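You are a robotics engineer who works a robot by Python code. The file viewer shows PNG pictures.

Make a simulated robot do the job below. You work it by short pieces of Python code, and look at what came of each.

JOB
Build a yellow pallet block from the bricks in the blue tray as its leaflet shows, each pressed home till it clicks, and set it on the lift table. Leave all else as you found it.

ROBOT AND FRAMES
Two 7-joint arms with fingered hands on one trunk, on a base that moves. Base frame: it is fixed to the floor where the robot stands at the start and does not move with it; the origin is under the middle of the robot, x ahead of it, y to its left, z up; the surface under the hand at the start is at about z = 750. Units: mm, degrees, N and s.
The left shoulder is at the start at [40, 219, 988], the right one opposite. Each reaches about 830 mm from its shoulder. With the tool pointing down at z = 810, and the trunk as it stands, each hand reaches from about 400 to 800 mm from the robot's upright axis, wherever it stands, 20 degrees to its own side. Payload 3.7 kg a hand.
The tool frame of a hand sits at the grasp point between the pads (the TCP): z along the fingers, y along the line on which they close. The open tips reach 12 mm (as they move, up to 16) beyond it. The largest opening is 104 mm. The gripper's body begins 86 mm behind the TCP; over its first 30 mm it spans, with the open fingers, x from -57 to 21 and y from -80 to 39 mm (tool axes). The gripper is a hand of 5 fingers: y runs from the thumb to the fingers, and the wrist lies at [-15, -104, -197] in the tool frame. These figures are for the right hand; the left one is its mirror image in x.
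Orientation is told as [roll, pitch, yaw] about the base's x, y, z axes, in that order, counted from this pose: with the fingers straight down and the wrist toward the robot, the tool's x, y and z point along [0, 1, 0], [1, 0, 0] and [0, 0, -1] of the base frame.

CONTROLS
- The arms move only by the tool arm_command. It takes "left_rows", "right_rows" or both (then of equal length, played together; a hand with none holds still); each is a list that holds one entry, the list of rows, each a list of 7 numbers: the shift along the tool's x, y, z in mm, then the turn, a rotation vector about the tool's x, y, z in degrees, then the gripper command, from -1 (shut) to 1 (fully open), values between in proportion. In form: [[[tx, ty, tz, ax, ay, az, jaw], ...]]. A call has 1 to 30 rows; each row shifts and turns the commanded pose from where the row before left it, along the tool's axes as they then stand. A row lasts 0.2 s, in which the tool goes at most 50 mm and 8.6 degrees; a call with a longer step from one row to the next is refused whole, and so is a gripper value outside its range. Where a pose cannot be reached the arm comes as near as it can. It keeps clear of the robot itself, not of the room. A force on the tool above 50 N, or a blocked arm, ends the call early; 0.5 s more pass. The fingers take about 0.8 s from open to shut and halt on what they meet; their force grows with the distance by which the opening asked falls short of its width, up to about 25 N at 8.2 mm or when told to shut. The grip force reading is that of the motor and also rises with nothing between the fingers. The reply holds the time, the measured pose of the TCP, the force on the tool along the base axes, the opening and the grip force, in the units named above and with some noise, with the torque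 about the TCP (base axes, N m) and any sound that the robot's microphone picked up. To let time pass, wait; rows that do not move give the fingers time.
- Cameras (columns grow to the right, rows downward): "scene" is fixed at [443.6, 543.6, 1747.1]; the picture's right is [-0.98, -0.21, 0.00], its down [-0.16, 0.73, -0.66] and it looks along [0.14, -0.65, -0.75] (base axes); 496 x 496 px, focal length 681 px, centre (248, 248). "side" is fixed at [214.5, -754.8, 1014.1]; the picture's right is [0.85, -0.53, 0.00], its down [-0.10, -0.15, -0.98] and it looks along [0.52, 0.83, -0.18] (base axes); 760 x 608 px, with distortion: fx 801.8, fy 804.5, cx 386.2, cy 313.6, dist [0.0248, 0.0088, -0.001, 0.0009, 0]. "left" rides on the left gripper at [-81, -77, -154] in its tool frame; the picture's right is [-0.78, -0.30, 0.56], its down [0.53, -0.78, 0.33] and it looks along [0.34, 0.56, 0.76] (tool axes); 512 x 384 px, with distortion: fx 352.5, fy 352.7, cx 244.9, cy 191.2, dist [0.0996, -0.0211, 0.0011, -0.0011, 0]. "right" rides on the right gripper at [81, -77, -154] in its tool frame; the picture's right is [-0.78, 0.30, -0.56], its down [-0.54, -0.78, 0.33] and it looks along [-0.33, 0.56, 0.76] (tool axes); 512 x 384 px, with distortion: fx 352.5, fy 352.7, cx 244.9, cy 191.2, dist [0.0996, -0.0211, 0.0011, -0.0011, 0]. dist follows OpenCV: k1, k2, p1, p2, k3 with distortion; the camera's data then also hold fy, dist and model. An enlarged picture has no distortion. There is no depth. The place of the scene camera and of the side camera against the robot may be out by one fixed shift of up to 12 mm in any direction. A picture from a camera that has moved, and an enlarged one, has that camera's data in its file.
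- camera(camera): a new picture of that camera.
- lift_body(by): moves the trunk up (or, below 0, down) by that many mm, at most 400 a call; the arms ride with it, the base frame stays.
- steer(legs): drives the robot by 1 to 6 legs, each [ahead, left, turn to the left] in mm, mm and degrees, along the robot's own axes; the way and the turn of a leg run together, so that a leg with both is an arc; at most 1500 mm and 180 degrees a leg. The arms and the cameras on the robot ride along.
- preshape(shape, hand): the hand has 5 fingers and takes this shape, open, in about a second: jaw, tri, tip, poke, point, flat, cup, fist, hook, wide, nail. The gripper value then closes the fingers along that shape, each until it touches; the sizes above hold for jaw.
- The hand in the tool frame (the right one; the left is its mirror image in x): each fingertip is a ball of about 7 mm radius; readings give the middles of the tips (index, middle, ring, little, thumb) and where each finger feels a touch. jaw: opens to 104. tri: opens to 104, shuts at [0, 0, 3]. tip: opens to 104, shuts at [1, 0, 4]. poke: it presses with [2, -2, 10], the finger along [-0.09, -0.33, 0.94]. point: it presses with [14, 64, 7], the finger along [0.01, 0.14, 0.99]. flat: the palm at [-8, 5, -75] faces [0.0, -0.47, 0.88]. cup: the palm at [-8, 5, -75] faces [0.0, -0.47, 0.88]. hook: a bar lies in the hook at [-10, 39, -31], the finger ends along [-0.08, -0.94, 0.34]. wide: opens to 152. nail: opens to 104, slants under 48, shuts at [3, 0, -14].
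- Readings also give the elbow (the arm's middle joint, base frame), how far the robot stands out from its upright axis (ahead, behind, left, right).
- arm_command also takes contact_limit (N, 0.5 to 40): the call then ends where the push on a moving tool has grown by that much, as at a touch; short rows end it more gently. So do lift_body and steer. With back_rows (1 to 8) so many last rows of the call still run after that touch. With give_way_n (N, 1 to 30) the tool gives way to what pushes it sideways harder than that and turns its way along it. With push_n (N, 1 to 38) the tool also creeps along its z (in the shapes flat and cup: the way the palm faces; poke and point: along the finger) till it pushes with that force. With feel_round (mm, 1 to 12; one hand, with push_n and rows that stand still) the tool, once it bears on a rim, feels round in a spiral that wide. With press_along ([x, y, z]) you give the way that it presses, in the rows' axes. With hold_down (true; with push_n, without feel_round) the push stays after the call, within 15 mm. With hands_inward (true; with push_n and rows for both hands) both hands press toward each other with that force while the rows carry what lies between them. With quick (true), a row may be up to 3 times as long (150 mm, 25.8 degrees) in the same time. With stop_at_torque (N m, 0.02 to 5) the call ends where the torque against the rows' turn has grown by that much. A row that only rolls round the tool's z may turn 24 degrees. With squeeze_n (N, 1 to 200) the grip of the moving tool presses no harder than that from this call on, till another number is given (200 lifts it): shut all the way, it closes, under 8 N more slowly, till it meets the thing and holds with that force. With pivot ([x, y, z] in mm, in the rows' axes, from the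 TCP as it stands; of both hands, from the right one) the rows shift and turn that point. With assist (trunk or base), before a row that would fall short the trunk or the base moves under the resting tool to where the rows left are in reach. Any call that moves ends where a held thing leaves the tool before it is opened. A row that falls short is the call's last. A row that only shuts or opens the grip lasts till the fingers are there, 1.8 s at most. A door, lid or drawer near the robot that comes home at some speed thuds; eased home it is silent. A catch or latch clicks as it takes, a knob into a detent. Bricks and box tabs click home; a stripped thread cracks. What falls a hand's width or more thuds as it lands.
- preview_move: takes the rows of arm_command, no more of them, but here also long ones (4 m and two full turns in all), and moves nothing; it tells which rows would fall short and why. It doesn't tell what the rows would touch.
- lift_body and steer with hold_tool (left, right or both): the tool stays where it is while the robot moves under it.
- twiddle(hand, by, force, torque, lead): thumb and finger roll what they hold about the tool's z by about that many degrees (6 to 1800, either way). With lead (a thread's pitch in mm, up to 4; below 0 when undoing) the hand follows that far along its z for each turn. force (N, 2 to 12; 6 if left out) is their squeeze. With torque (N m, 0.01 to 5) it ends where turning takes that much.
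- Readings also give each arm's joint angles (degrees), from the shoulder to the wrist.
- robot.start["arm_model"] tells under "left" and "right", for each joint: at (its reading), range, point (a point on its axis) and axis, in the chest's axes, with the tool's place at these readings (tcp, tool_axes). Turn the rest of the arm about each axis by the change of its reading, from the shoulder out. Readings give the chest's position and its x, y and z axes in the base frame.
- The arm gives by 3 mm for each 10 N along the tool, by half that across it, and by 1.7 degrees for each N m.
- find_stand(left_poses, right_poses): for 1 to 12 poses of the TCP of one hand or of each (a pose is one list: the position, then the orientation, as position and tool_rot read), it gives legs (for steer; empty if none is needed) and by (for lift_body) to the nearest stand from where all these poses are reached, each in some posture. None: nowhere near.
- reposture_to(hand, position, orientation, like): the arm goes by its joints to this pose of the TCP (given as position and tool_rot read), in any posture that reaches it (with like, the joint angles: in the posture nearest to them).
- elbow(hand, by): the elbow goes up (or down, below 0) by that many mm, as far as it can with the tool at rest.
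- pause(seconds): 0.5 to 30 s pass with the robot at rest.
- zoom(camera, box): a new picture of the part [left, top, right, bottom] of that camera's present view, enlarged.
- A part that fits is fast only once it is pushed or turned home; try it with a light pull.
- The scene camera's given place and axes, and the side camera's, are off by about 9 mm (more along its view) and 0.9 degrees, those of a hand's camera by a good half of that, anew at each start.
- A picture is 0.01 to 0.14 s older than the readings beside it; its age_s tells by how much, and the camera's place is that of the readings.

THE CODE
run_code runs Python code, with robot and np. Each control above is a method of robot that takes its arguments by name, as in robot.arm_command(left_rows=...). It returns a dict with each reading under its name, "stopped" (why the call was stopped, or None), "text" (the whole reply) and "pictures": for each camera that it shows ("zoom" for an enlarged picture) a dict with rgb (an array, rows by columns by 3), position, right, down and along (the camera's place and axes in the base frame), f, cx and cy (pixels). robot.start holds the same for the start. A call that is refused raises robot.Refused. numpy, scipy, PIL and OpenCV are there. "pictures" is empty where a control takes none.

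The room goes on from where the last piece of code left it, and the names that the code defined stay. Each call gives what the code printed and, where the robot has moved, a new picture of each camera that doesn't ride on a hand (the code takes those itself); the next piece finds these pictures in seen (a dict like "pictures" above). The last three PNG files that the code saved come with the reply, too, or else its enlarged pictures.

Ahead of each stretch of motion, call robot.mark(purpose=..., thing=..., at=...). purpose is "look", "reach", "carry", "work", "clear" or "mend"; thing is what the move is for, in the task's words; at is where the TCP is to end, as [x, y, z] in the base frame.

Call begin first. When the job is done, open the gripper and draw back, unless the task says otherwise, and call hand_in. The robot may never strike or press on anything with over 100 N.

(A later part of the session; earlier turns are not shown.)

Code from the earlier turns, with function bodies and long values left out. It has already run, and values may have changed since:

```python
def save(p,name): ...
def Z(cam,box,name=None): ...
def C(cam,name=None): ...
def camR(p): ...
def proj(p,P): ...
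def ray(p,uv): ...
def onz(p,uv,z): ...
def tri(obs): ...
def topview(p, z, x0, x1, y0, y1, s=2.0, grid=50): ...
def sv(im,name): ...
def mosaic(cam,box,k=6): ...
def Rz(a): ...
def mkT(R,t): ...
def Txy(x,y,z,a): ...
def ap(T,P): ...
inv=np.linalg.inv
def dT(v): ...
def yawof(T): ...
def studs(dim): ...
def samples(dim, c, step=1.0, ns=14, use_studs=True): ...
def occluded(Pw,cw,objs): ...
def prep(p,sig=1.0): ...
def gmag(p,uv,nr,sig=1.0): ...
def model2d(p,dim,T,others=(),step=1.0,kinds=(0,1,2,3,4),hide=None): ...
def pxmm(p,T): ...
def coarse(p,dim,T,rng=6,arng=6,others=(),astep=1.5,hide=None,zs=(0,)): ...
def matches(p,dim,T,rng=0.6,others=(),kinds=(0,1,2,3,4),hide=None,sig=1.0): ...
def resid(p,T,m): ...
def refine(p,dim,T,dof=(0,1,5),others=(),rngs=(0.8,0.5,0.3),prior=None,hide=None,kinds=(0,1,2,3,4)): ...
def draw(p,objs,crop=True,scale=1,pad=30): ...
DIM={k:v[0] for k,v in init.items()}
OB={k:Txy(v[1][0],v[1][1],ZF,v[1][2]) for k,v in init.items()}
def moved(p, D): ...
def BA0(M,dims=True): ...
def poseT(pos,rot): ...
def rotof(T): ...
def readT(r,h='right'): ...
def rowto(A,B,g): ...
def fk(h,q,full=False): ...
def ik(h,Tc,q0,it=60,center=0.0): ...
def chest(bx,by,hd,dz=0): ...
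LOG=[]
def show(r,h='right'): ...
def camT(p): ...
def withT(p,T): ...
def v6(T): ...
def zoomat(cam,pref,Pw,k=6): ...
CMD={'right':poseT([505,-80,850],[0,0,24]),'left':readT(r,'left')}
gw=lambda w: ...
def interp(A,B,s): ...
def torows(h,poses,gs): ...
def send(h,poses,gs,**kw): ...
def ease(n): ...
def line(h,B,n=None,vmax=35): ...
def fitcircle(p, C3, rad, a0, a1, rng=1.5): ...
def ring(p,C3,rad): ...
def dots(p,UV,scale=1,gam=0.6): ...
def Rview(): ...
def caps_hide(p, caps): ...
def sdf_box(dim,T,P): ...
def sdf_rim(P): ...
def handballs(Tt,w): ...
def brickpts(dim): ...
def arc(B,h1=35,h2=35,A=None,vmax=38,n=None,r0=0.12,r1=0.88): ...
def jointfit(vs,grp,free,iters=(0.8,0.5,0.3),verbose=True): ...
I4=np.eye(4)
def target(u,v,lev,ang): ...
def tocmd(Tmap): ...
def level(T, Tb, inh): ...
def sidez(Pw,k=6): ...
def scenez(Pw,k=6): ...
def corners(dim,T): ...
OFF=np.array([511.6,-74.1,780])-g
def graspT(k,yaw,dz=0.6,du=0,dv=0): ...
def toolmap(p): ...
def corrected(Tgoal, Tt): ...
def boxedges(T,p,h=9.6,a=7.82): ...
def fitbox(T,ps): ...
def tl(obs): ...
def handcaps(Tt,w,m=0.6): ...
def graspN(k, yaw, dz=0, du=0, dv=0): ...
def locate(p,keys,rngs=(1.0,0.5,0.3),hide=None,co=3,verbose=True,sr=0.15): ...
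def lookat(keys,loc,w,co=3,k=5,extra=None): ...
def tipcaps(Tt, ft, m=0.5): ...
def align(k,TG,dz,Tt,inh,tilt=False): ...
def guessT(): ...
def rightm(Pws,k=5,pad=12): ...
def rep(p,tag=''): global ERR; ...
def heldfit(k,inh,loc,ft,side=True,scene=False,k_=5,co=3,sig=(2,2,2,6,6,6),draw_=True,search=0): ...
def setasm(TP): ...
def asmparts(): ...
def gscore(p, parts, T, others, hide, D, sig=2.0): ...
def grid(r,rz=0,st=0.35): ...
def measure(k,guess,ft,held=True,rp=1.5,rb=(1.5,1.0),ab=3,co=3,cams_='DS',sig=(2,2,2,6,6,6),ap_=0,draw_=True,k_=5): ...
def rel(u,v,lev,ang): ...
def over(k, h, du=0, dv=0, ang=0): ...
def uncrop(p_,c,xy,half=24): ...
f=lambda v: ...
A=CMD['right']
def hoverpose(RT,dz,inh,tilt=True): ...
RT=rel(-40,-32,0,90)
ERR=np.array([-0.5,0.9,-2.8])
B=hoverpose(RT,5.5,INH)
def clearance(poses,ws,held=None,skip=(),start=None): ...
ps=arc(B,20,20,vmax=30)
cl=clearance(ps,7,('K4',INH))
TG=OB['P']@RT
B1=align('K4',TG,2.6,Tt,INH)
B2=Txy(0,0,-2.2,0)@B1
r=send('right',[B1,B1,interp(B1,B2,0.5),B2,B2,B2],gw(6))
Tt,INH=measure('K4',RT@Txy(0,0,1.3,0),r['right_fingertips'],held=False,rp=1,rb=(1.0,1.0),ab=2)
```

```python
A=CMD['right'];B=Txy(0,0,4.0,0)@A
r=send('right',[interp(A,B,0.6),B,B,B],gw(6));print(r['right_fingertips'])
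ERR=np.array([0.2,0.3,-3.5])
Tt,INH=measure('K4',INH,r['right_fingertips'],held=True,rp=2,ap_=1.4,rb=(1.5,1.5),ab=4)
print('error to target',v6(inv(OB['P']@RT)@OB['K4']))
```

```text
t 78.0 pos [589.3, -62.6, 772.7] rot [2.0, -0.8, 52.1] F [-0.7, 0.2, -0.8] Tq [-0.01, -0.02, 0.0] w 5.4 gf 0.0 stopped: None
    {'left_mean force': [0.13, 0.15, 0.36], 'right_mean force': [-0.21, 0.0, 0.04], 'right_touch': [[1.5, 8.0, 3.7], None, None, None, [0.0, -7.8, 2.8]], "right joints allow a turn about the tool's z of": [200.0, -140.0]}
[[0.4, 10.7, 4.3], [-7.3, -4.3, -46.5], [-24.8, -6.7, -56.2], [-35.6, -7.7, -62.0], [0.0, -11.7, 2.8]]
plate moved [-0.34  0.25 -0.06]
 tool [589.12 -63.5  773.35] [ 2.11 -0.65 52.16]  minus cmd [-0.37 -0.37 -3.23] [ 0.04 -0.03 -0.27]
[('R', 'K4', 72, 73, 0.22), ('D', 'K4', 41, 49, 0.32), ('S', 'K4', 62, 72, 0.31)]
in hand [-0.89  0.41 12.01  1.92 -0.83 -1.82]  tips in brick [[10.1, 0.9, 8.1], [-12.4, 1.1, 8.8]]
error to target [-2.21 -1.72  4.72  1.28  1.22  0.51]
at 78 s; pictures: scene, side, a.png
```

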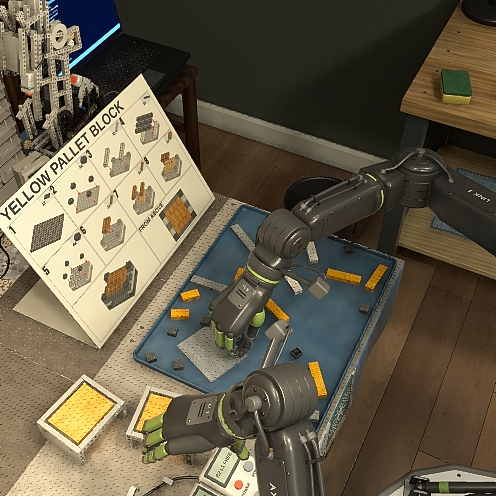

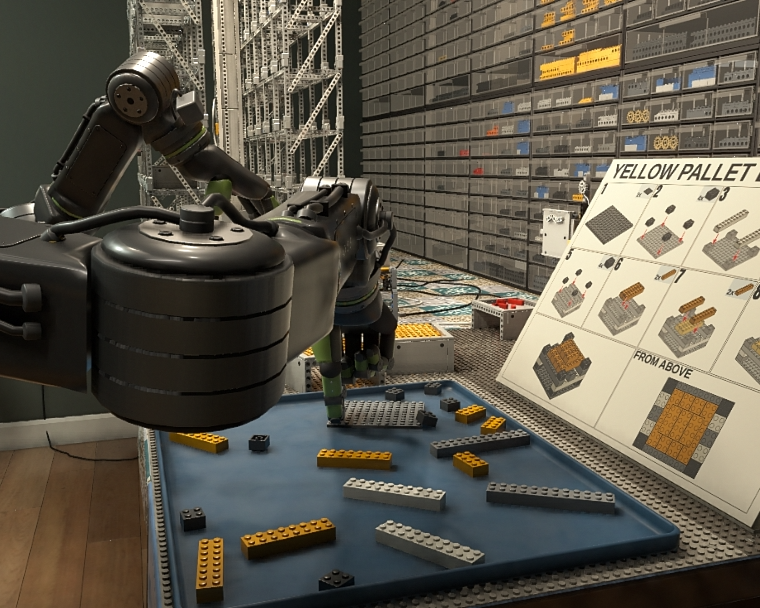

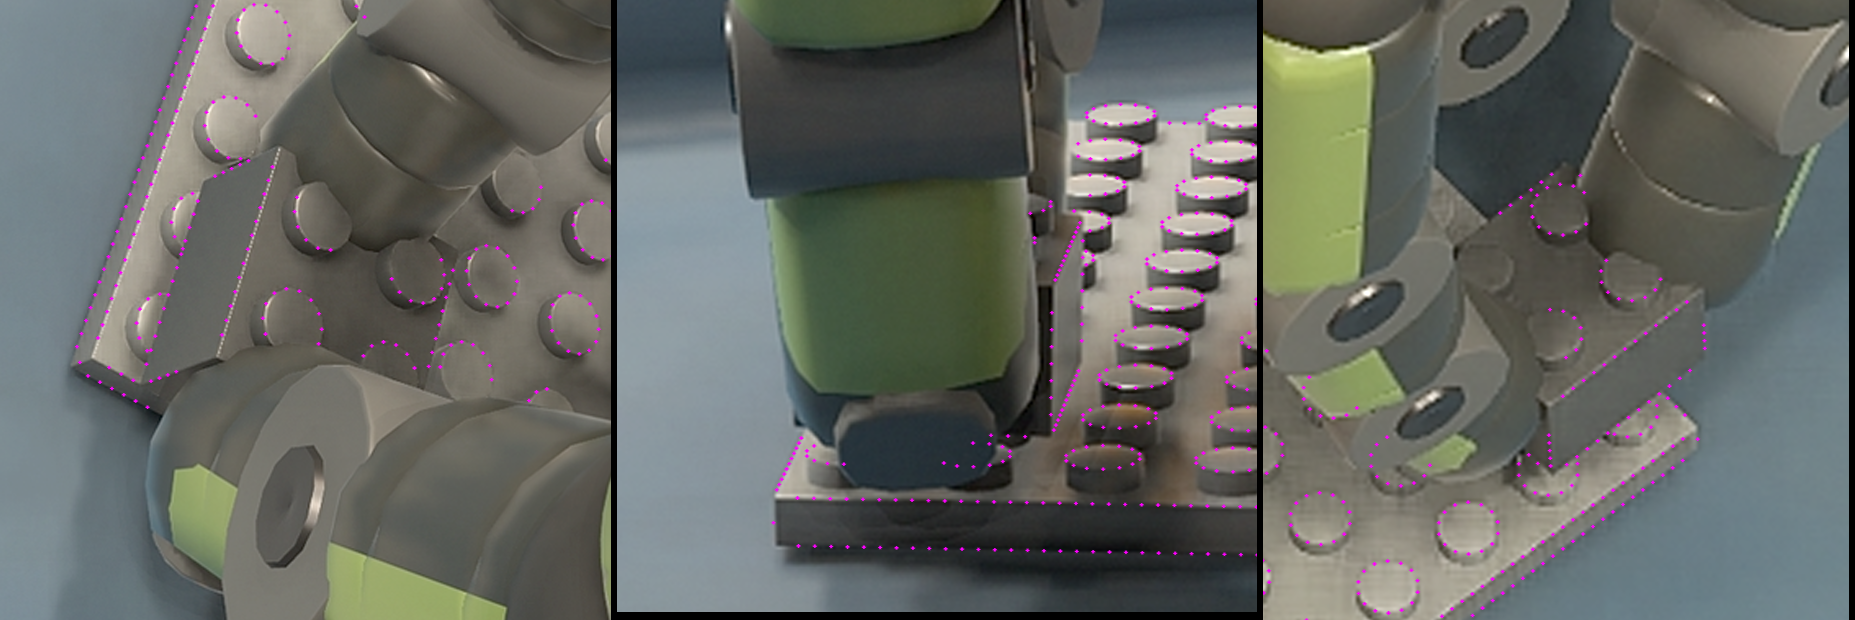

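```python
TG=OB['P']@RT
B=align('K4',TG,3.5,Tt,INH)
r=send('right',line('right',B,2)+[B,B],gw(6))
Tt,INH=measure('K4',INH,r['right_fingertips'],held=True,rp=0,rb=(0,0),draw_=False)
e=v6(inv(OB['P']@RT)@OB['K4']);print('error to target',e)
if np.abs(e[:2]).max()<0.5:
    r=send('right',[B]*5,gw(12));print(r['right_fingertips'])
    Tt,INH=measure('K4',RT@Txy(0,0,2,0),r['right_fingertips'],held=False,rp=0,rb=(1.8,1.8),ab=4)
    print('error to target',v6(inv(OB['P']@RT)@OB['K4']))
```

```text
t 78.8 pos [588.0, -58.7, 771.6] rot [2.0, -0.8, 52.1] F [0.3, 0.5, 0.3] Tq [0.03, 0.0, 0.01] w 4.9 gf 0.1 stopped: None
    {'left_mean force': [-0.11, 0.01, 0.1], 'right_mean force': [-0.09, -0.06, -0.05], 'right_touch': [[1.8, 8.9, 3.8], None, None, None, [-0.3, -7.2, 2.9]], "right joints allow a turn about the tool's z of": [190.0, -120.0]}
plate moved [-0.01  0.01 -0.02]
 tool [588.99 -60.07 772.19] [ 2.1  -0.61 52.07]  minus cmd [-0.44  0.26 -3.17] [0.03 0.01 0.17]
[('R', 'K4', 64, 67, 0.41), ('D', 'K4', 37, 53, 0.33), ('S', 'K4', 62, 69, 0.66)]
in hand [-1.03  0.34 12.07  5.66 -1.   -1.63]  tips in brick [[9.8, 1.8, 7.8], [-12.9, 1.2, 8.1]]
error to target [0.36 0.26 3.49 1.15 5.   0.32]
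t 80.2 pos [588.0, -58.6, 771.9] rot [2.0, -0.8, 52.1] F [-0.2, -0.2, 1.4] Tq [-0.01, 0.0, 0.01] w 13.7 gf 0.0 stopped: None
    {'left_mean force': [-0.2, 0.16, 0.16], 'right_mean force': [0.26, -0.03, 0.59], "right joints allow a turn about the tool's z of": [190.0, -120.0]}
[[1.7, 12.9, 3.4], [-7.3, -4.3, -46.5], [-24.8, -6.7, -56.2], [-35.6, -7.7, -62.0], [-0.1, -13.8, 3.4]]
plate moved [-0.03 -0.04 -0.01]
 tool [588.94 -59.89 772.22] [ 2.11 -0.65 52.08]  minus cmd [-0.48  0.43 -3.14] [ 0.04 -0.03  0.17]
[('R', 'K4', 50, 95, 0.47), ('D', 'K4', 28, 47, 0.53), ('S', 'K4', 94, 102, 0.39)]
in hand [ 0.67 -0.65 14.74  1.29 -2.44 -6.7 ]  tips in brick [[13.3, -1.0, 11.6], [-13.4, 0.3, 11.0]]
error to target [-0.41  2.2   0.92 -0.37  0.52  5.31]
at 82 s; pictures: scene, side, a.png
```

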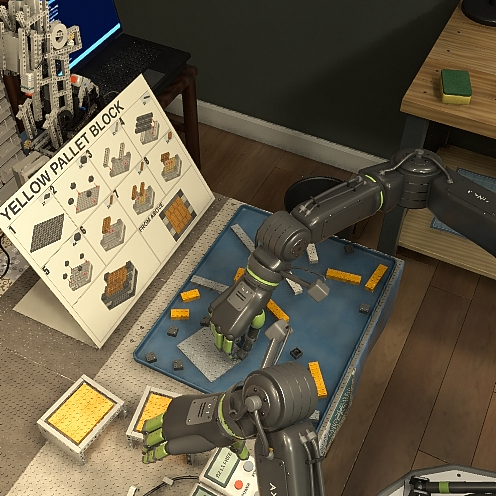

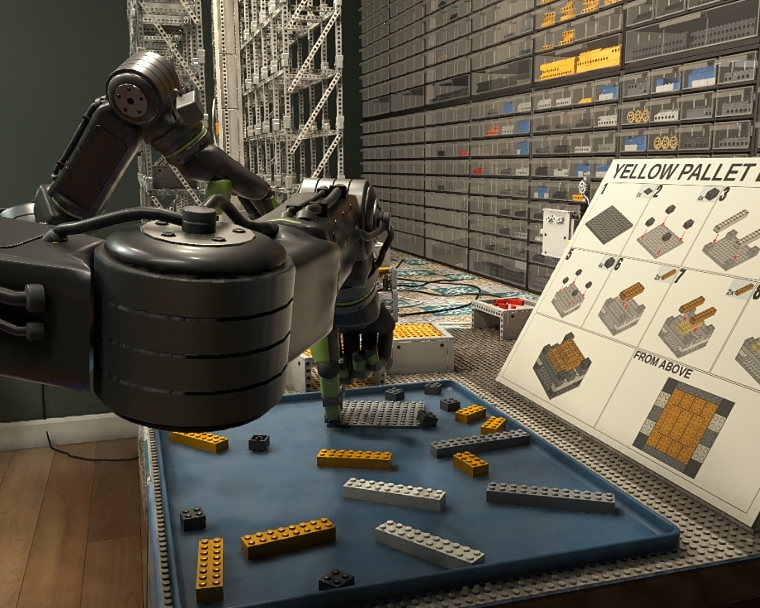

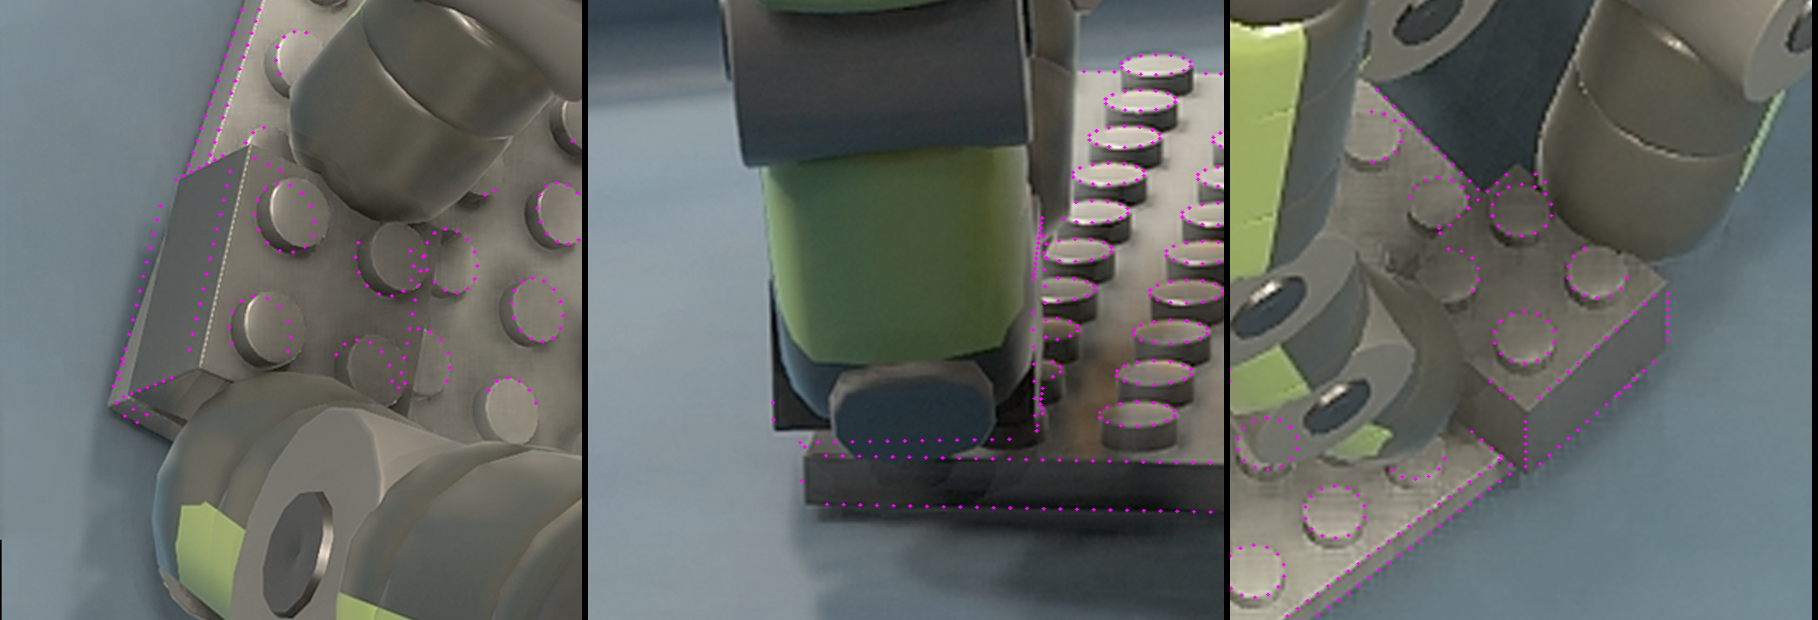

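```python
A=CMD['right']
B=Txy(0,0,12.0,0)@A;B[:3,:3]=poseT([0,0,0],[0,0,56])[:3,:3]
robot.mark(purpose='work',thing='black 2x2 brick',at=[float(v) for v in B[:3,3]-[0,0,4]])
r=send('right',[Txy(0,0,1.5,0)@A,interp(A,B,0.55),B,B,B,B,B],[gw(19),gw(19),gw(19),gw(1.5),gw(1.5),gw(1.5),gw(1.5)]);print(r['right_fingertips'])
ERR=np.array([-0.4,0.3,-3.8])
Tt,INH=measure('K4',RT@Txy(-0.3,1.8,1.7,4),r['right_fingertips'],held=False,rp=1,rb=(1.8,0.4),ab=4)
print('error to target',v6(inv(OB['P']@RT)@OB['K4']))
```

```text
t 84.7 pos [587.4, -60.2, 784.7] rot [0.2, 0.0, 56.0] F [0.6, -0.3, 0.4] Tq [0.01, -0.01, 0.01] w 0.2 gf 1.8 stopped: None
    {'left_mean force': [0.08, -0.02, -0.02], 'right_mean force': [-0.25, -0.23, -0.08], "right joints allow a turn about the tool's z of": [190.0, -140.0]}
[[1.5, 2.6, 3.5], [-7.3, -4.1, -47.6], [-24.8, -6.7, -56.2], [-36.6, -8.3, -63.4], [-0.5, -7.4, 3.4]]
plate moved [0.03 0.03 0.04]
 tool [588.5  -60.51 784.49] [ 0.19  0.07 55.77]  minus cmd [-0.92 -0.18 -2.87] [ 0.19  0.07 -0.23]
[('R', 'K4', 68, 90, 0.58), ('D', 'K4', 84, 129, 0.39), ('S', 'K4', 85, 117, 0.57)]
in hand [ 2.48  0.31 26.29  0.9  -1.79 -9.6 ]  tips in brick [[1.7, -2.0, 22.8], [-8.5, -2.3, 22.7]]
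error to target [-0.53  3.58  1.61 -1.62  0.93 11.86]
at 87 s; pictures: scene, side, a.png
```

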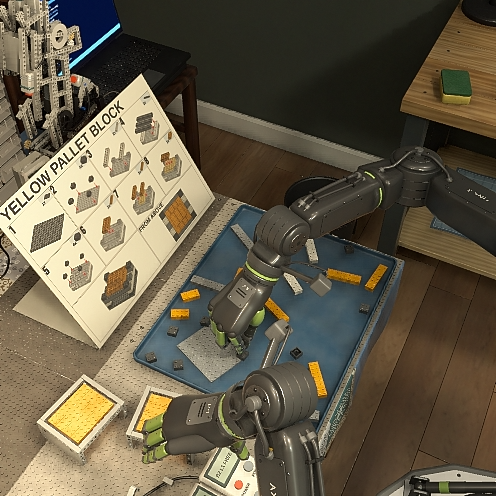

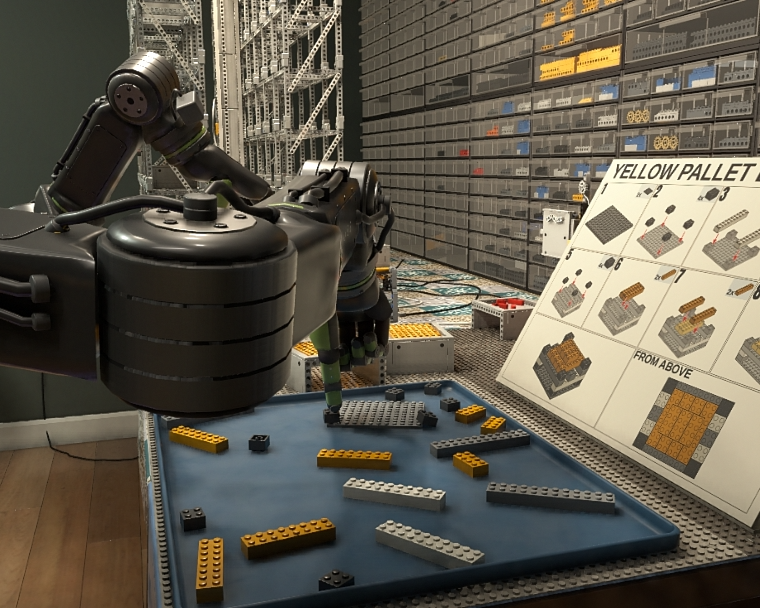

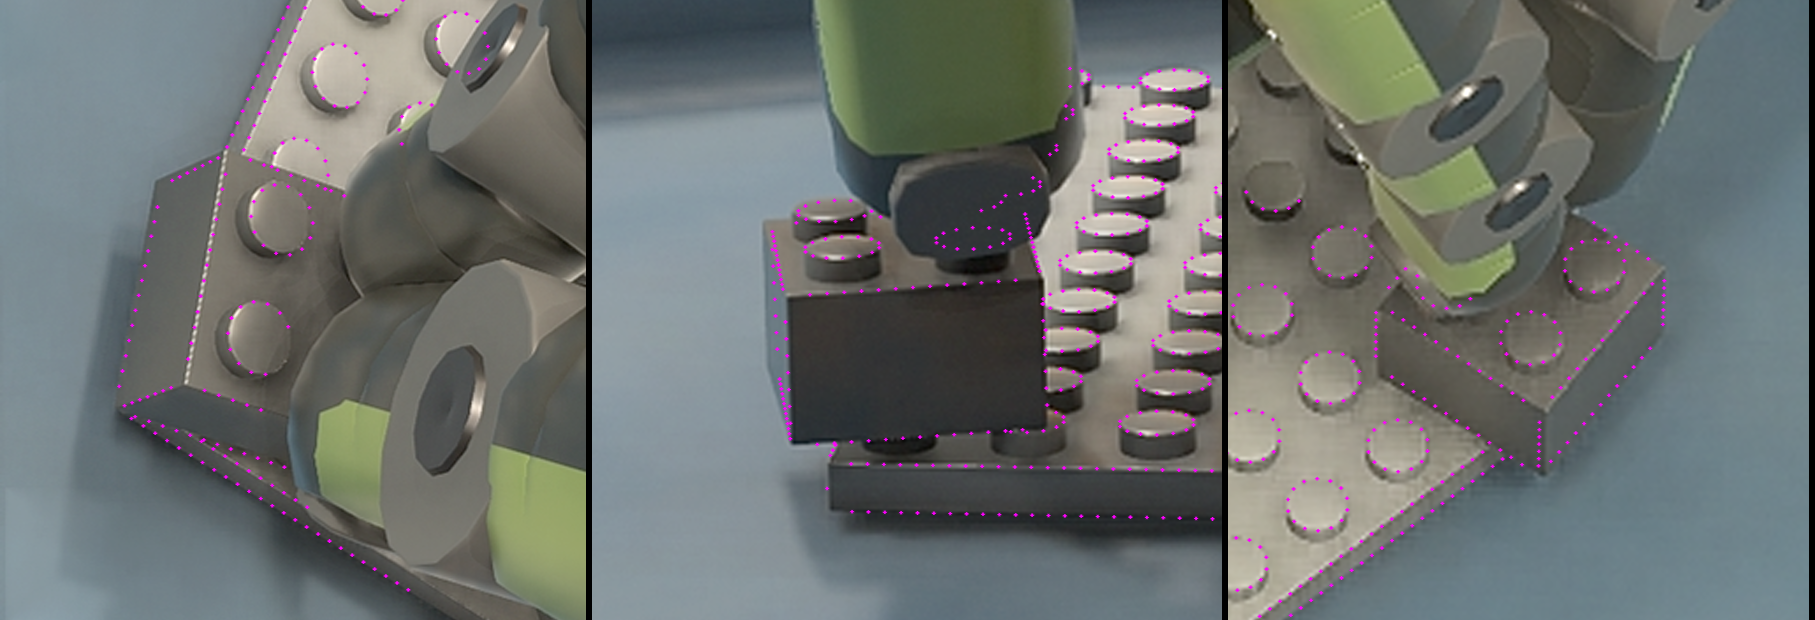

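```python
pz=rightm(OB['K4'][None,:3,3]+[0,0,6],5,0)
T=OB['P']@RT@Txy(-0.55,4.0,1.7,14);hd=caps_hide(pz,tipcaps(Tt,r['right_fingertips']))
D=grid(1.8);best=None
for da in(-6,-3,0,3,6):
    T2=T@Txy(0,0,0,da);sc=gscore(pz,[(DIM['K4'],I4)],T2,[],hd,D)[0]
    if best is None or sc.max()>best[0]:best=(sc.max(),Txy(*D[sc.argmax()],0)@T2)
T,m=refine(pz,DIM['K4'],best[1],hide=hd);e=v6(inv(OB['P']@RT)@T);q=np.median(np.abs(m['res']));print(e,q,len(m['P']),m['n'])
sv(dots(pz,model2d(pz,DIM['K4'],T,hide=hd)[1],2),'b.png')
if q<0.6 and len(m['P'])>0.75*m['n']:
    OB['K4']=T
    def cage(T,h,du=0.4,dv=-0.4): return poseT(T[:3,3]+[0,0,h],[0,0,yawof(T)])@mkT(np.eye(3),[-du,-dv,0])
    B1=corrected(cage(T,23.5),Tt);B2=Txy(0,0,-4.6,0)@B1
    r=send('right',[interp(CMD['right'],B1,0.55),B1,interp(B1,B2,0.6),B2,B2,B2],gw(4.6),squeeze_n=1);print(r['right_fingertips'])
    Tt,INH=measure('K4',inv(OB['P'])@T,r['right_fingertips'],held=False,rp=1,rb=(1.8,0.7),ab=5)
    print('error to target',v6(inv(OB['P']@RT)@OB['K4']))
```

```text
[-0.32  4.14  1.7   0.    0.   14.4 ] 0.4402282721721307 89 90
t 90.5 pos [585.0, -56.9, 778.8] rot [-0.4, 0.1, 68.1] F [-0.6, -0.4, 0.9] Tq [0.02, 0.03, 0.0] w 4.6 gf 0.0 stopped: None
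    {'left_mean force': [0.13, 0.26, 0.35], 'right_mean force': [-0.32, -0.65, 1.51], "right joints allow a turn about the tool's z of": [200.0, -130.0]}
[[0.5, 8.8, 3.4], [-8.3, -4.1, -47.2], [-25.4, -7.5, -55.0], [-37.0, -8.7, -61.3], [-1.1, -9.6, 3.2]]
plate moved [-0.04 -0.01 -0.02]
 tool [586.38 -57.86 778.31] [-0.13 -0.01 68.07]  minus cmd [-1.27  0.08 -1.76] [ 0.06  0.06 -0.07]
[('R', 'K4', 69, 70, 0.3), ('D', 'K4', 59, 66, 0.15), ('S', 'K4', 57, 64, 0.24)]
in hand [ 0.34 -1.51 20.08 -0.28 -0.58 -4.15]  tips in brick [[10.4, -0.8, 16.6], [-8.1, -1.0, 16.9]]
error to target [-1.37  4.15  1.64 -0.67 -0.37 18.73]
at 93 s; pictures: scene, side, b.png, a.png
```

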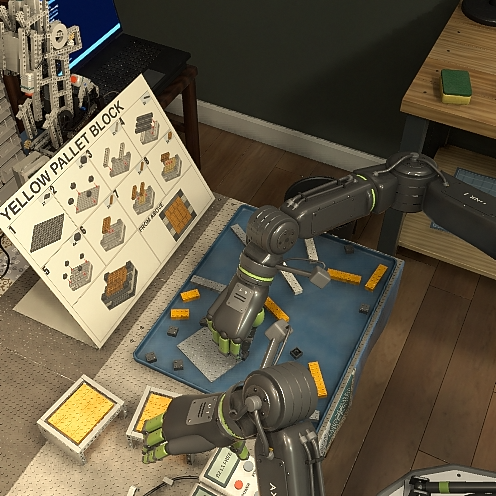

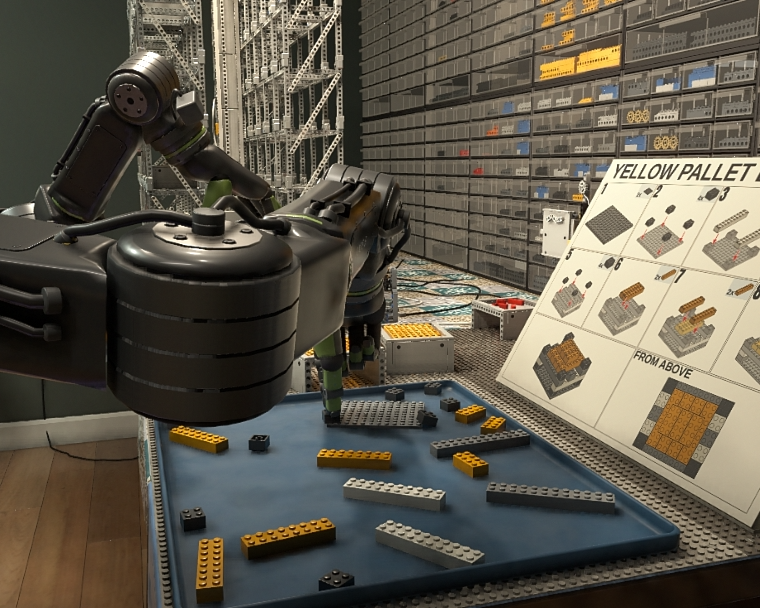

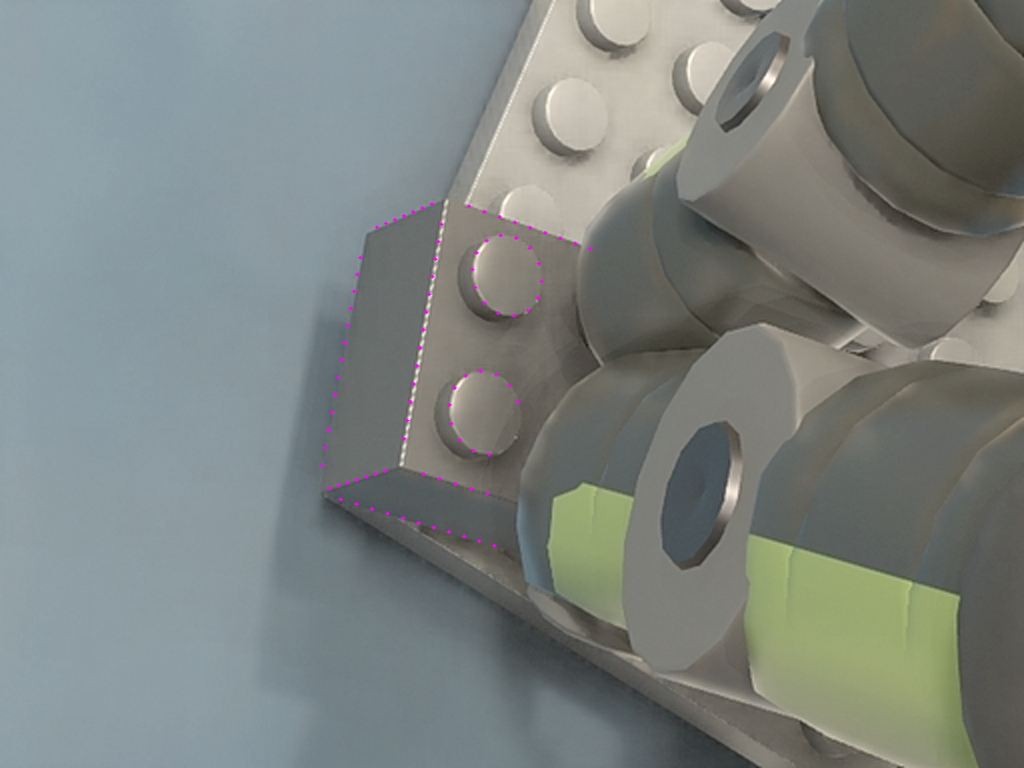

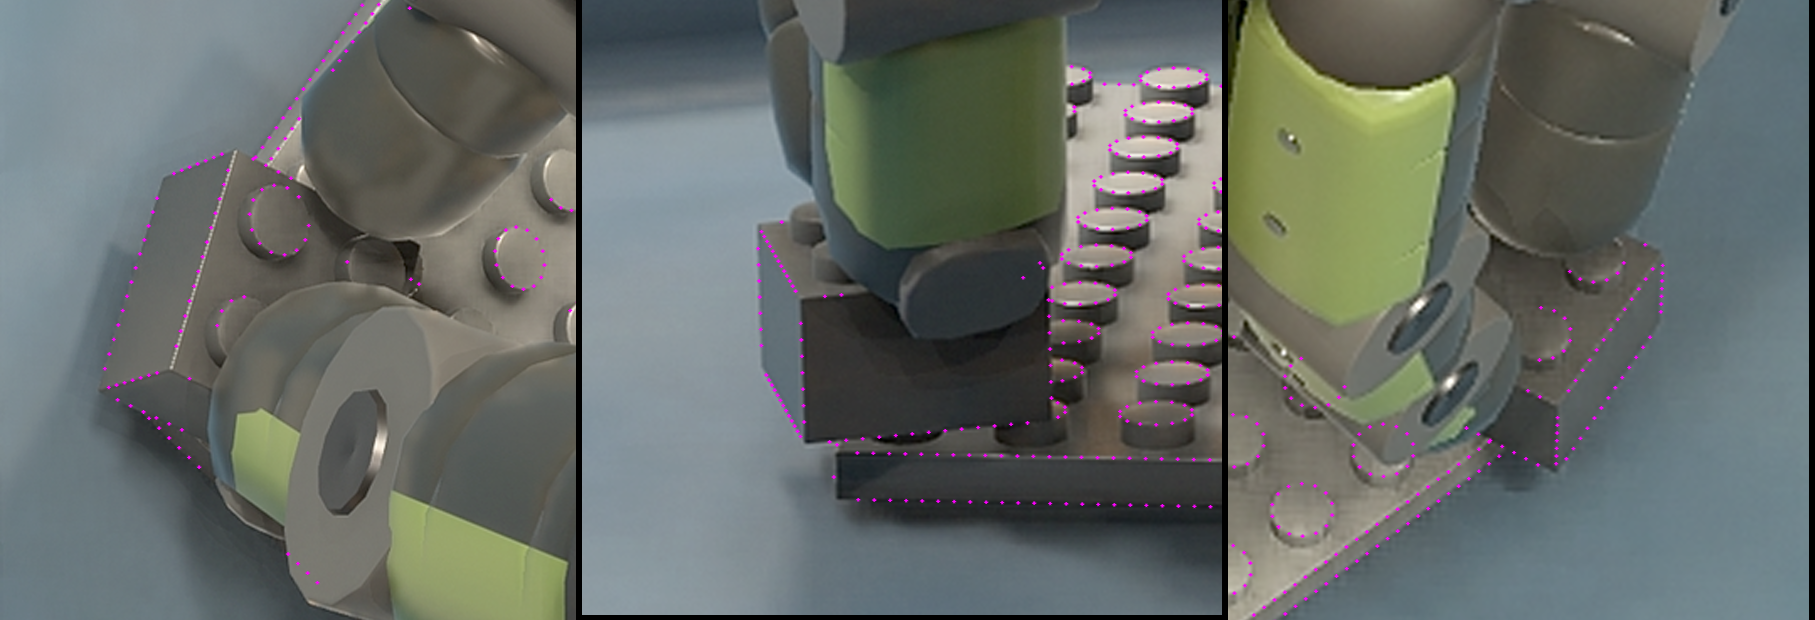

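```python
def slideto(k,RT,Tt,gain=1.0,dz=0):
    Tgt=OB['P']@RT;Dm=Txy(*Tgt[:2,3],0,yawof(Tgt))@inv(Txy(*OB[k][:2,3],0,yawof(OB[k])))
    return corrected(Txy(0,0,dz,0)@interp(Tt,Dm@Tt,gain),Tt)
B=slideto('K4',RT,Tt,dz=-0.3)
r=send('right',line('right',B,5)+[B,B],gw(4.6));print(r['right_fingertips'])
Tt,INH=measure('K4',RT@Txy(0,0.6,1.5,3),r['right_fingertips'],held=False,rp=2.5,ap_=2,rb=(2.4,1.0),ab=6)
print('error to target',v6(inv(OB['P']@RT)@OB['K4']))
```

```text
t 97.2 pos [590.2, -58.9, 778.5] rot [-0.2, -0.2, 49.3] F [-1.1, -0.5, 2.5] Tq [0.0, 0.01, -0.02] w 4.9 gf 0.1 stopped: None
    {'left_mean force': [0.23, 0.16, 0.06], 'right_mean force': [-0.4, -0.64, 1.04], "right joints allow a turn about the tool's z of": [180.0, -150.0]}
[[0.5, 8.8, 3.4], [-9.4, -4.5, -47.1], [-25.4, -7.5, -55.0], [-37.0, -8.7, -61.3], [-0.4, -10.7, 2.8]]
plate moved [ 0.    0.02 -0.01]
 tool [590.97 -58.69 777.07] [-0.36 -0.3  49.08]  minus cmd [-1.2   0.95 -2.7 ] [-0.17 -0.23 -0.34]
[('R', 'K4', 30, 84, 1.0), ('D', 'K4', 36, 44, 0.53), ('S', 'K4', 34, 88, 0.69)]
in hand [  3.42  -2.02  19.35  -4.44   2.26 -13.35]  tips in brick [[11.1, -4.9, 15.3], [-7.9, -1.2, 17.3]]
error to target [ 0.53  3.49  1.09  1.68 -4.75  8.97]
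at 99 s; pictures: scene, side, a.png
```

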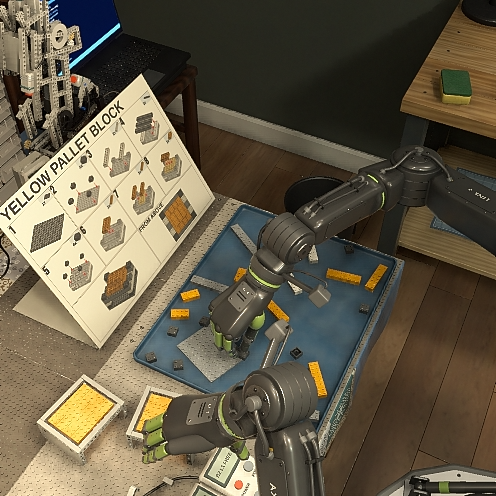

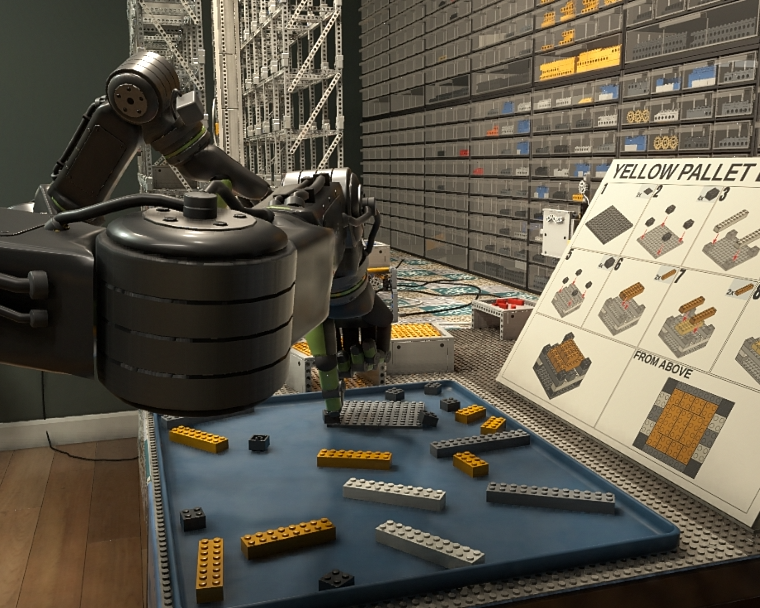

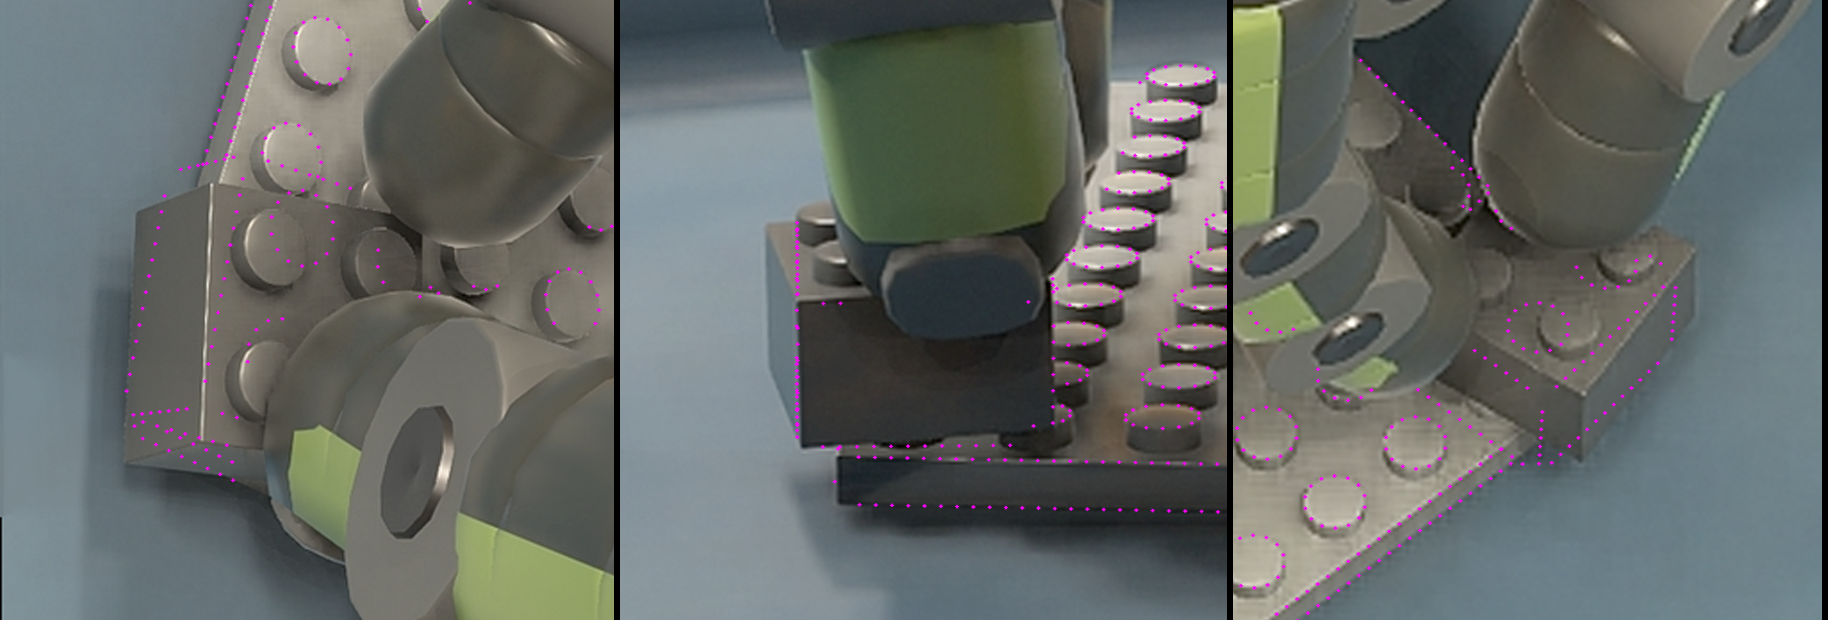

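```python
import inspect
ps=C('scene');pd=C('side');prr=C('right')
save(ps,'s.png');save(pd,'d.png');save(prr,'r.png')
print(robot.start.keys())
print(robot.start['text'] if 'text' in robot.start else '')
```

```text
dict_keys(['stopped', 'text', 'time_s', 'left_position', 'left_tool_rot', 'left_contact_force', 'left_ft_torque', 'left_gripper_width', 'left_gripper_force', 'left_shape', 'left_fingertips', 'left_joint angles', 'left_elbow', 'right_position', 'right_tool_rot', 'right_contact_force', 'right_ft_torque', 'right_gripper_width', 'right_gripper_force', 'right_shape', 'right_fingertips', 'right_joint angles', 'right_elbow', 'trunk travel left (down, up)', 'robot x, y, heading', 'stands out', 'chest position', 'chest axes', 'pictures', 'arm_model'])
time_s: 0.0
left_position: [526.7, 126.6, 899.9]
left_tool_rot: [0.0, 0.1, 0.1]
left_contact_force: [0.4, 0.0, -0.8]
left_ft_torque: [-0.01, -0.01, -0.02]
left_gripper_width: 103.5
left_gripper_force: 0.0
left_shape: jaw
left_fingertips: [[-5.6, 57.8, 2.7], [11.0, 59.2, 3.5], [28.7, 60.4, -0.1], [42.6, 56.7, -18.9], [-0.5, -59.1, 1.8]]
left_joint angles: [71.7, 26.1, -43.5, 104.9, 44.3, -110.5, 49.3]
left_elbow: [317.6, 346.9, 913.1]
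right_position: [430.5, -310.6, 868.2]
right_tool_rot: [0.1, 0.1, 0.1]
right_contact_force: [0.0, 0.2, -0.8]
right_ft_torque: [0.01, 0.0, -0.02]
right_gripper_width: 103.5
right_gripper_force: 0.0
right_shape: jaw
right_fingertips: [[5.8, 59.0, 3.7], [-11.1, 58.3, 4.6], [-28.0, 59.9, -0.3], [-42.3, 56.9, -19.1], [-0.1, -58.9, 3.3]]
right_joint angles: [-10.7, 126.4, 9.3, 125.8, 85.4, -41.0, 56.8]
right_elbow: [94.5, -474.9, 1173.7]
trunk travel left (down, up): [-225.0, 246.0]
robot x, y, heading: [-2.0, 2.0, -0.0]
stands out: [603.0, 428.0, 420.0, 553.0]
chest position: [0.1, -0.7, 987.7]
chest axes: [[1.0, 0.0, -0.0011], [0.0, 1.0, 0.0009], [0.0011, -0.0009, 1.0]]
at 102 s; pictures: s.png, d.png, r.png
```

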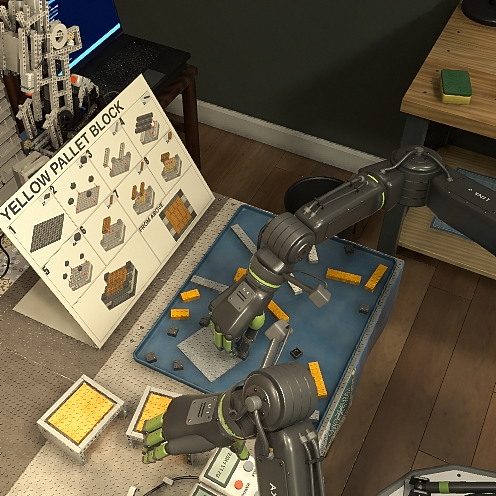

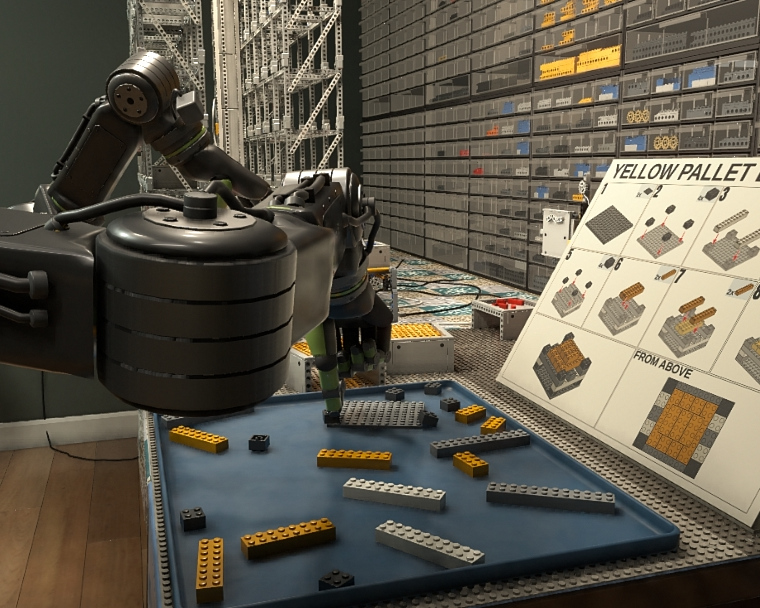

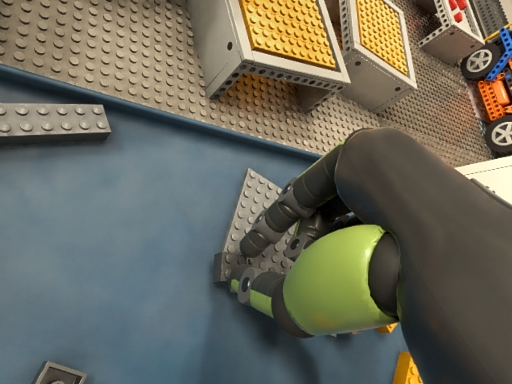

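```python
for x in LOG:
    f=x['right_fingertips'];print(x['time_s'],x['right_shape'],x['right_gripper_width'],x['right_gripper_force'],f[0],f[4],x['right_position'][2],x['right_contact_force'],x.get('right_mean force'))
RT=rel(-40,-32,0,90)
Tt,inh=measure('K4',RT@Txy(-1.4,4.15,1.64,18.7),r['right_fingertips'],held=False,rb=(2,1.0),ab=5,sig=(2,2,0.3,1,1,6))
print(v6(inv(OB['P']@RT)@OB['K4']))
```

```text
1.5 jaw 103.5 0.1 [5.8, 59.0, 3.7] [-0.1, -58.9, 3.3] 868.3 [0.1, 0.6, -0.2] None
2.4 tip 103.2 0.1 [0.8, 58.2, 2.6] [-0.1, -58.9, 3.3] 869.0 [0.7, 0.3, -0.2] None
7.1 tip 103.9 0.1 [1.1, 57.8, 1.8] [-0.2, -59.9, 1.5] 850.7 [0.1, -0.4, -0.2] None
8.5 tip 32.8 0.5 [-0.7, 22.9, 3.8] [0.1, -25.2, 3.3] 780.4 [-0.4, -0.9, 0.3] None
10.6 tip 1.1 17.7 [1.2, 10.3, 4.4] [0.3, -11.5, 4.0] 767.6 [-0.1, -1.8, 4.7] [0.64, -1.42, 2.61]
12.7 tip 0.0 25.2 [4.8, -14.4, -2.6] [-5.9, 6.8, -3.6] 778.2 [-0.2, 0.9, 0.5] None
21.4 tip 27.7 0.0 [0.9, 19.4, 3.6] [0.1, -20.7, 2.6] 778.8 [0.2, 0.2, 0.0] None
23.0 tip 4.4 1.5 [1.0, 11.7, 4.1] [0.2, -10.0, 3.9] 766.6 [3.2, -2.7, 6.6] None
23.5 tip 2.5 5.6 [1.2, 9.4, 4.0] [-0.3, -9.1, 2.3] 766.5 [3.1, -1.0, 2.7] [1.83, -1.68, 4.68]
24.7 tip 23.6 0.1 [1.2, 19.7, 4.4] [0.7, -21.0, 2.5] 766.2 [2.9, -0.9, 4.6] [3.24, -1.82, 4.86]
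25.9 tip 22.0 0.0 [-0.1, 18.8, 4.0] [-0.4, -20.1, 3.2] 768.5 [-0.7, 1.0, 0.7] [0.14, 0.29, 0.34]
27.6 tip 12.1 1.2 [0.4, 9.6, 2.6] [0.0, -11.3, 1.9] 769.6 [1.8, -0.1, 5.5] [1.0, -0.29, 2.58]
28.1 tip 11.1 1.0 [1.0, 12.1, 4.5] [-0.4, -12.1, 3.2] 767.4 [-0.4, 0.4, 0.5] [0.76, 0.1, 2.02]
29.4 tip 14.1 0.0 [0.8, 12.7, 3.2] [0.3, -13.7, 3.0] 775.5 [-0.7, -0.3, -0.6] None
30.0 tip 20.5 0.0 [-0.3, 16.0, 3.9] [-0.3, -18.4, 2.4] 789.3 [0.1, 0.1, 0.4] None
30.9 nail 99.4 0.1 [-0.2, 58.0, 2.3] [-0.2, -57.4, 1.5] 788.6 [-0.1, -0.7, 0.6] None
33.0 nail 24.2 0.1 [1.9, 18.6, -14.1] [1.9, -21.2, -15.2] 788.6 [-0.2, 0.3, 0.5] [-0.14, 0.13, 0.17]
37.3 nail 25.3 0.1 [1.8, 19.7, -13.2] [1.9, -21.2, -15.2] 761.8 [0.6, -0.1, 0.1] None
38.5 nail 25.4 0.1 [1.8, 19.7, -13.2] [1.9, -21.2, -15.2] 747.3 [0.1, -1.1, 1.1] [-0.99, -1.06, 0.9]
40.0 nail 7.9 1.9 [4.1, 7.1, -13.0] [2.9, -17.5, -13.2] 747.5 [-0.2, -0.5, 0.9] [-0.09, -1.44, 1.89]
40.5 nail 6.4 2.2 [3.6, 7.8, -13.9] [3.2, -14.9, -15.0] 748.1 [-1.0, 0.6, 3.8] [-1.51, 0.24, 2.36]
41.5 nail 5.9 1.7 [3.5, 6.3, -13.9] [3.2, -14.9, -15.0] 757.8 [0.2, -0.5, -0.3] None
44.5 nail 5.9 2.0 [3.5, 6.3, -13.9] [3.2, -14.9, -15.0] 756.6 [-0.3, 0.2, 0.7] None
45.2 nail 5.9 1.9 [3.5, 6.3, -13.9] [3.2, -14.9, -15.0] 753.3 [0.9, -0.2, 0.7] None
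46.3 nail 5.9 2.2 [3.5, 6.3, -13.9] [3.2, -14.9, -15.0] 752.3 [-0.4, -0.1, 1.1] [-0.73, 0.38, 1.17]
47.5 nail 6.1 2.0 [4.1, 7.0, -14.0] [3.5, -13.9, -16.1] 751.7 [-0.4, -0.5, 5.7] [-1.26, -0.47, 4.5]
48.9 nail 24.4 0.1 [2.6, 19.0, -14.6] [1.7, -19.9, -15.2] 765.4 [0.7, -1.2, -0.7] None
50.0 nail 4.5 0.1 [4.2, 7.2, -12.7] [2.8, -12.0, -14.8] 765.8 [0.1, 0.4, 0.0] None
51.1 nail 0.0 1.6 [4.0, 3.9, -15.1] [2.2, -8.5, -15.4] 766.1 [-0.6, -0.5, 0.3] [-0.14, -0.18, 0.05]
52.6 nail 0.0 1.5 [4.0, 2.2, -13.3] [2.2, -8.5, -15.4] 763.5 [-0.1, 0.7, 0.7] [-0.17, -0.28, -0.07]
53.9 nail 19.5 0.0 [3.4, 18.1, -13.5] [2.7, -17.5, -14.2] 789.4 [0.0, -0.6, 0.3] None
54.8 tip 94.8 0.0 [0.6, 53.8, 4.5] [1.2, -58.4, 2.1] 789.5 [0.2, 0.1, -0.5] None
63.8 tip 27.5 2.0 [0.2, 17.3, 3.4] [0.9, -19.1, 2.3] 779.2 [0.6, 0.1, -0.1] None
64.8 tip 27.5 1.9 [0.2, 17.3, 3.4] [0.9, -19.1, 2.3] 766.8 [0.0, 0.4, -0.7] [-0.18, 0.2, -0.64]
66.4 tip 0.1 2.0 [0.6, 8.6, 5.2] [-1.2, -10.7, 4.3] 767.3 [-0.3, 0.4, 2.9] [0.81, -0.16, 2.27]
68.3 tip 5.3 0.0 [0.8, 11.5, 4.5] [0.1, -10.9, 2.3] 774.9 [-0.5, -1.5, 0.0] None
70.7 tip 6.6 0.1 [1.0, 10.1, 4.3] [0.1, -10.9, 2.3] 772.5 [-0.4, 0.2, 0.6] None
72.4 tip 4.3 0.1 [0.8, 11.1, 5.2] [-0.7, -11.7, 3.5] 770.5 [0.7, -0.6, 3.4] [0.49, -0.65, 1.36]
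78.0 tip 5.4 0.0 [0.4, 10.7, 4.3] [0.0, -11.7, 2.8] 772.7 [-0.7, 0.2, -0.8] [-0.21, 0.0, 0.04]
78.8 tip 4.9 0.1 [1.2, 10.8, 5.3] [0.0, -11.7, 2.8] 771.6 [0.3, 0.5, 0.3] [-0.09, -0.06, -0.05]
80.2 tip 13.7 0.0 [1.7, 12.9, 3.4] [-0.1, -13.8, 3.4] 771.9 [-0.2, -0.2, 1.4] [0.26, -0.03, 0.59]
84.7 tip 0.2 1.8 [1.5, 2.6, 3.5] [-0.5, -7.4, 3.4] 784.7 [0.6, -0.3, 0.4] [-0.25, -0.23, -0.08]
90.5 tip 4.6 0.0 [0.5, 8.8, 3.4] [-1.1, -9.6, 3.2] 778.8 [-0.6, -0.4, 0.9] [-0.32, -0.65, 1.51]
97.2 tip 4.9 0.1 [0.5, 8.8, 3.4] [-0.4, -10.7, 2.8] 778.5 [-1.1, -0.5, 2.5] [-0.4, -0.64, 1.04]
plate moved [ 0.04 -0.    0.02]
 tool [590.45 -58.72 777.95] [-0.18 -0.09 49.36]  minus cmd [-1.72  0.92 -1.82] [ 0.01 -0.02 -0.05]
[('R', 'K4', 83, 86, 0.28), ('D', 'K4', 62, 65, 0.25), ('S', 'K4', 85, 90, 0.26)]
in hand [  3.23  -3.59  19.79   0.01  -0.53 -18.8 ]  tips in brick [[10.8, -6.7, 16.4], [-7.9, -1.3, 17.0]]
[-1.45  3.92  1.54 -0.72 -0.02 14.66]
at 106 s; pictures: a.png
```

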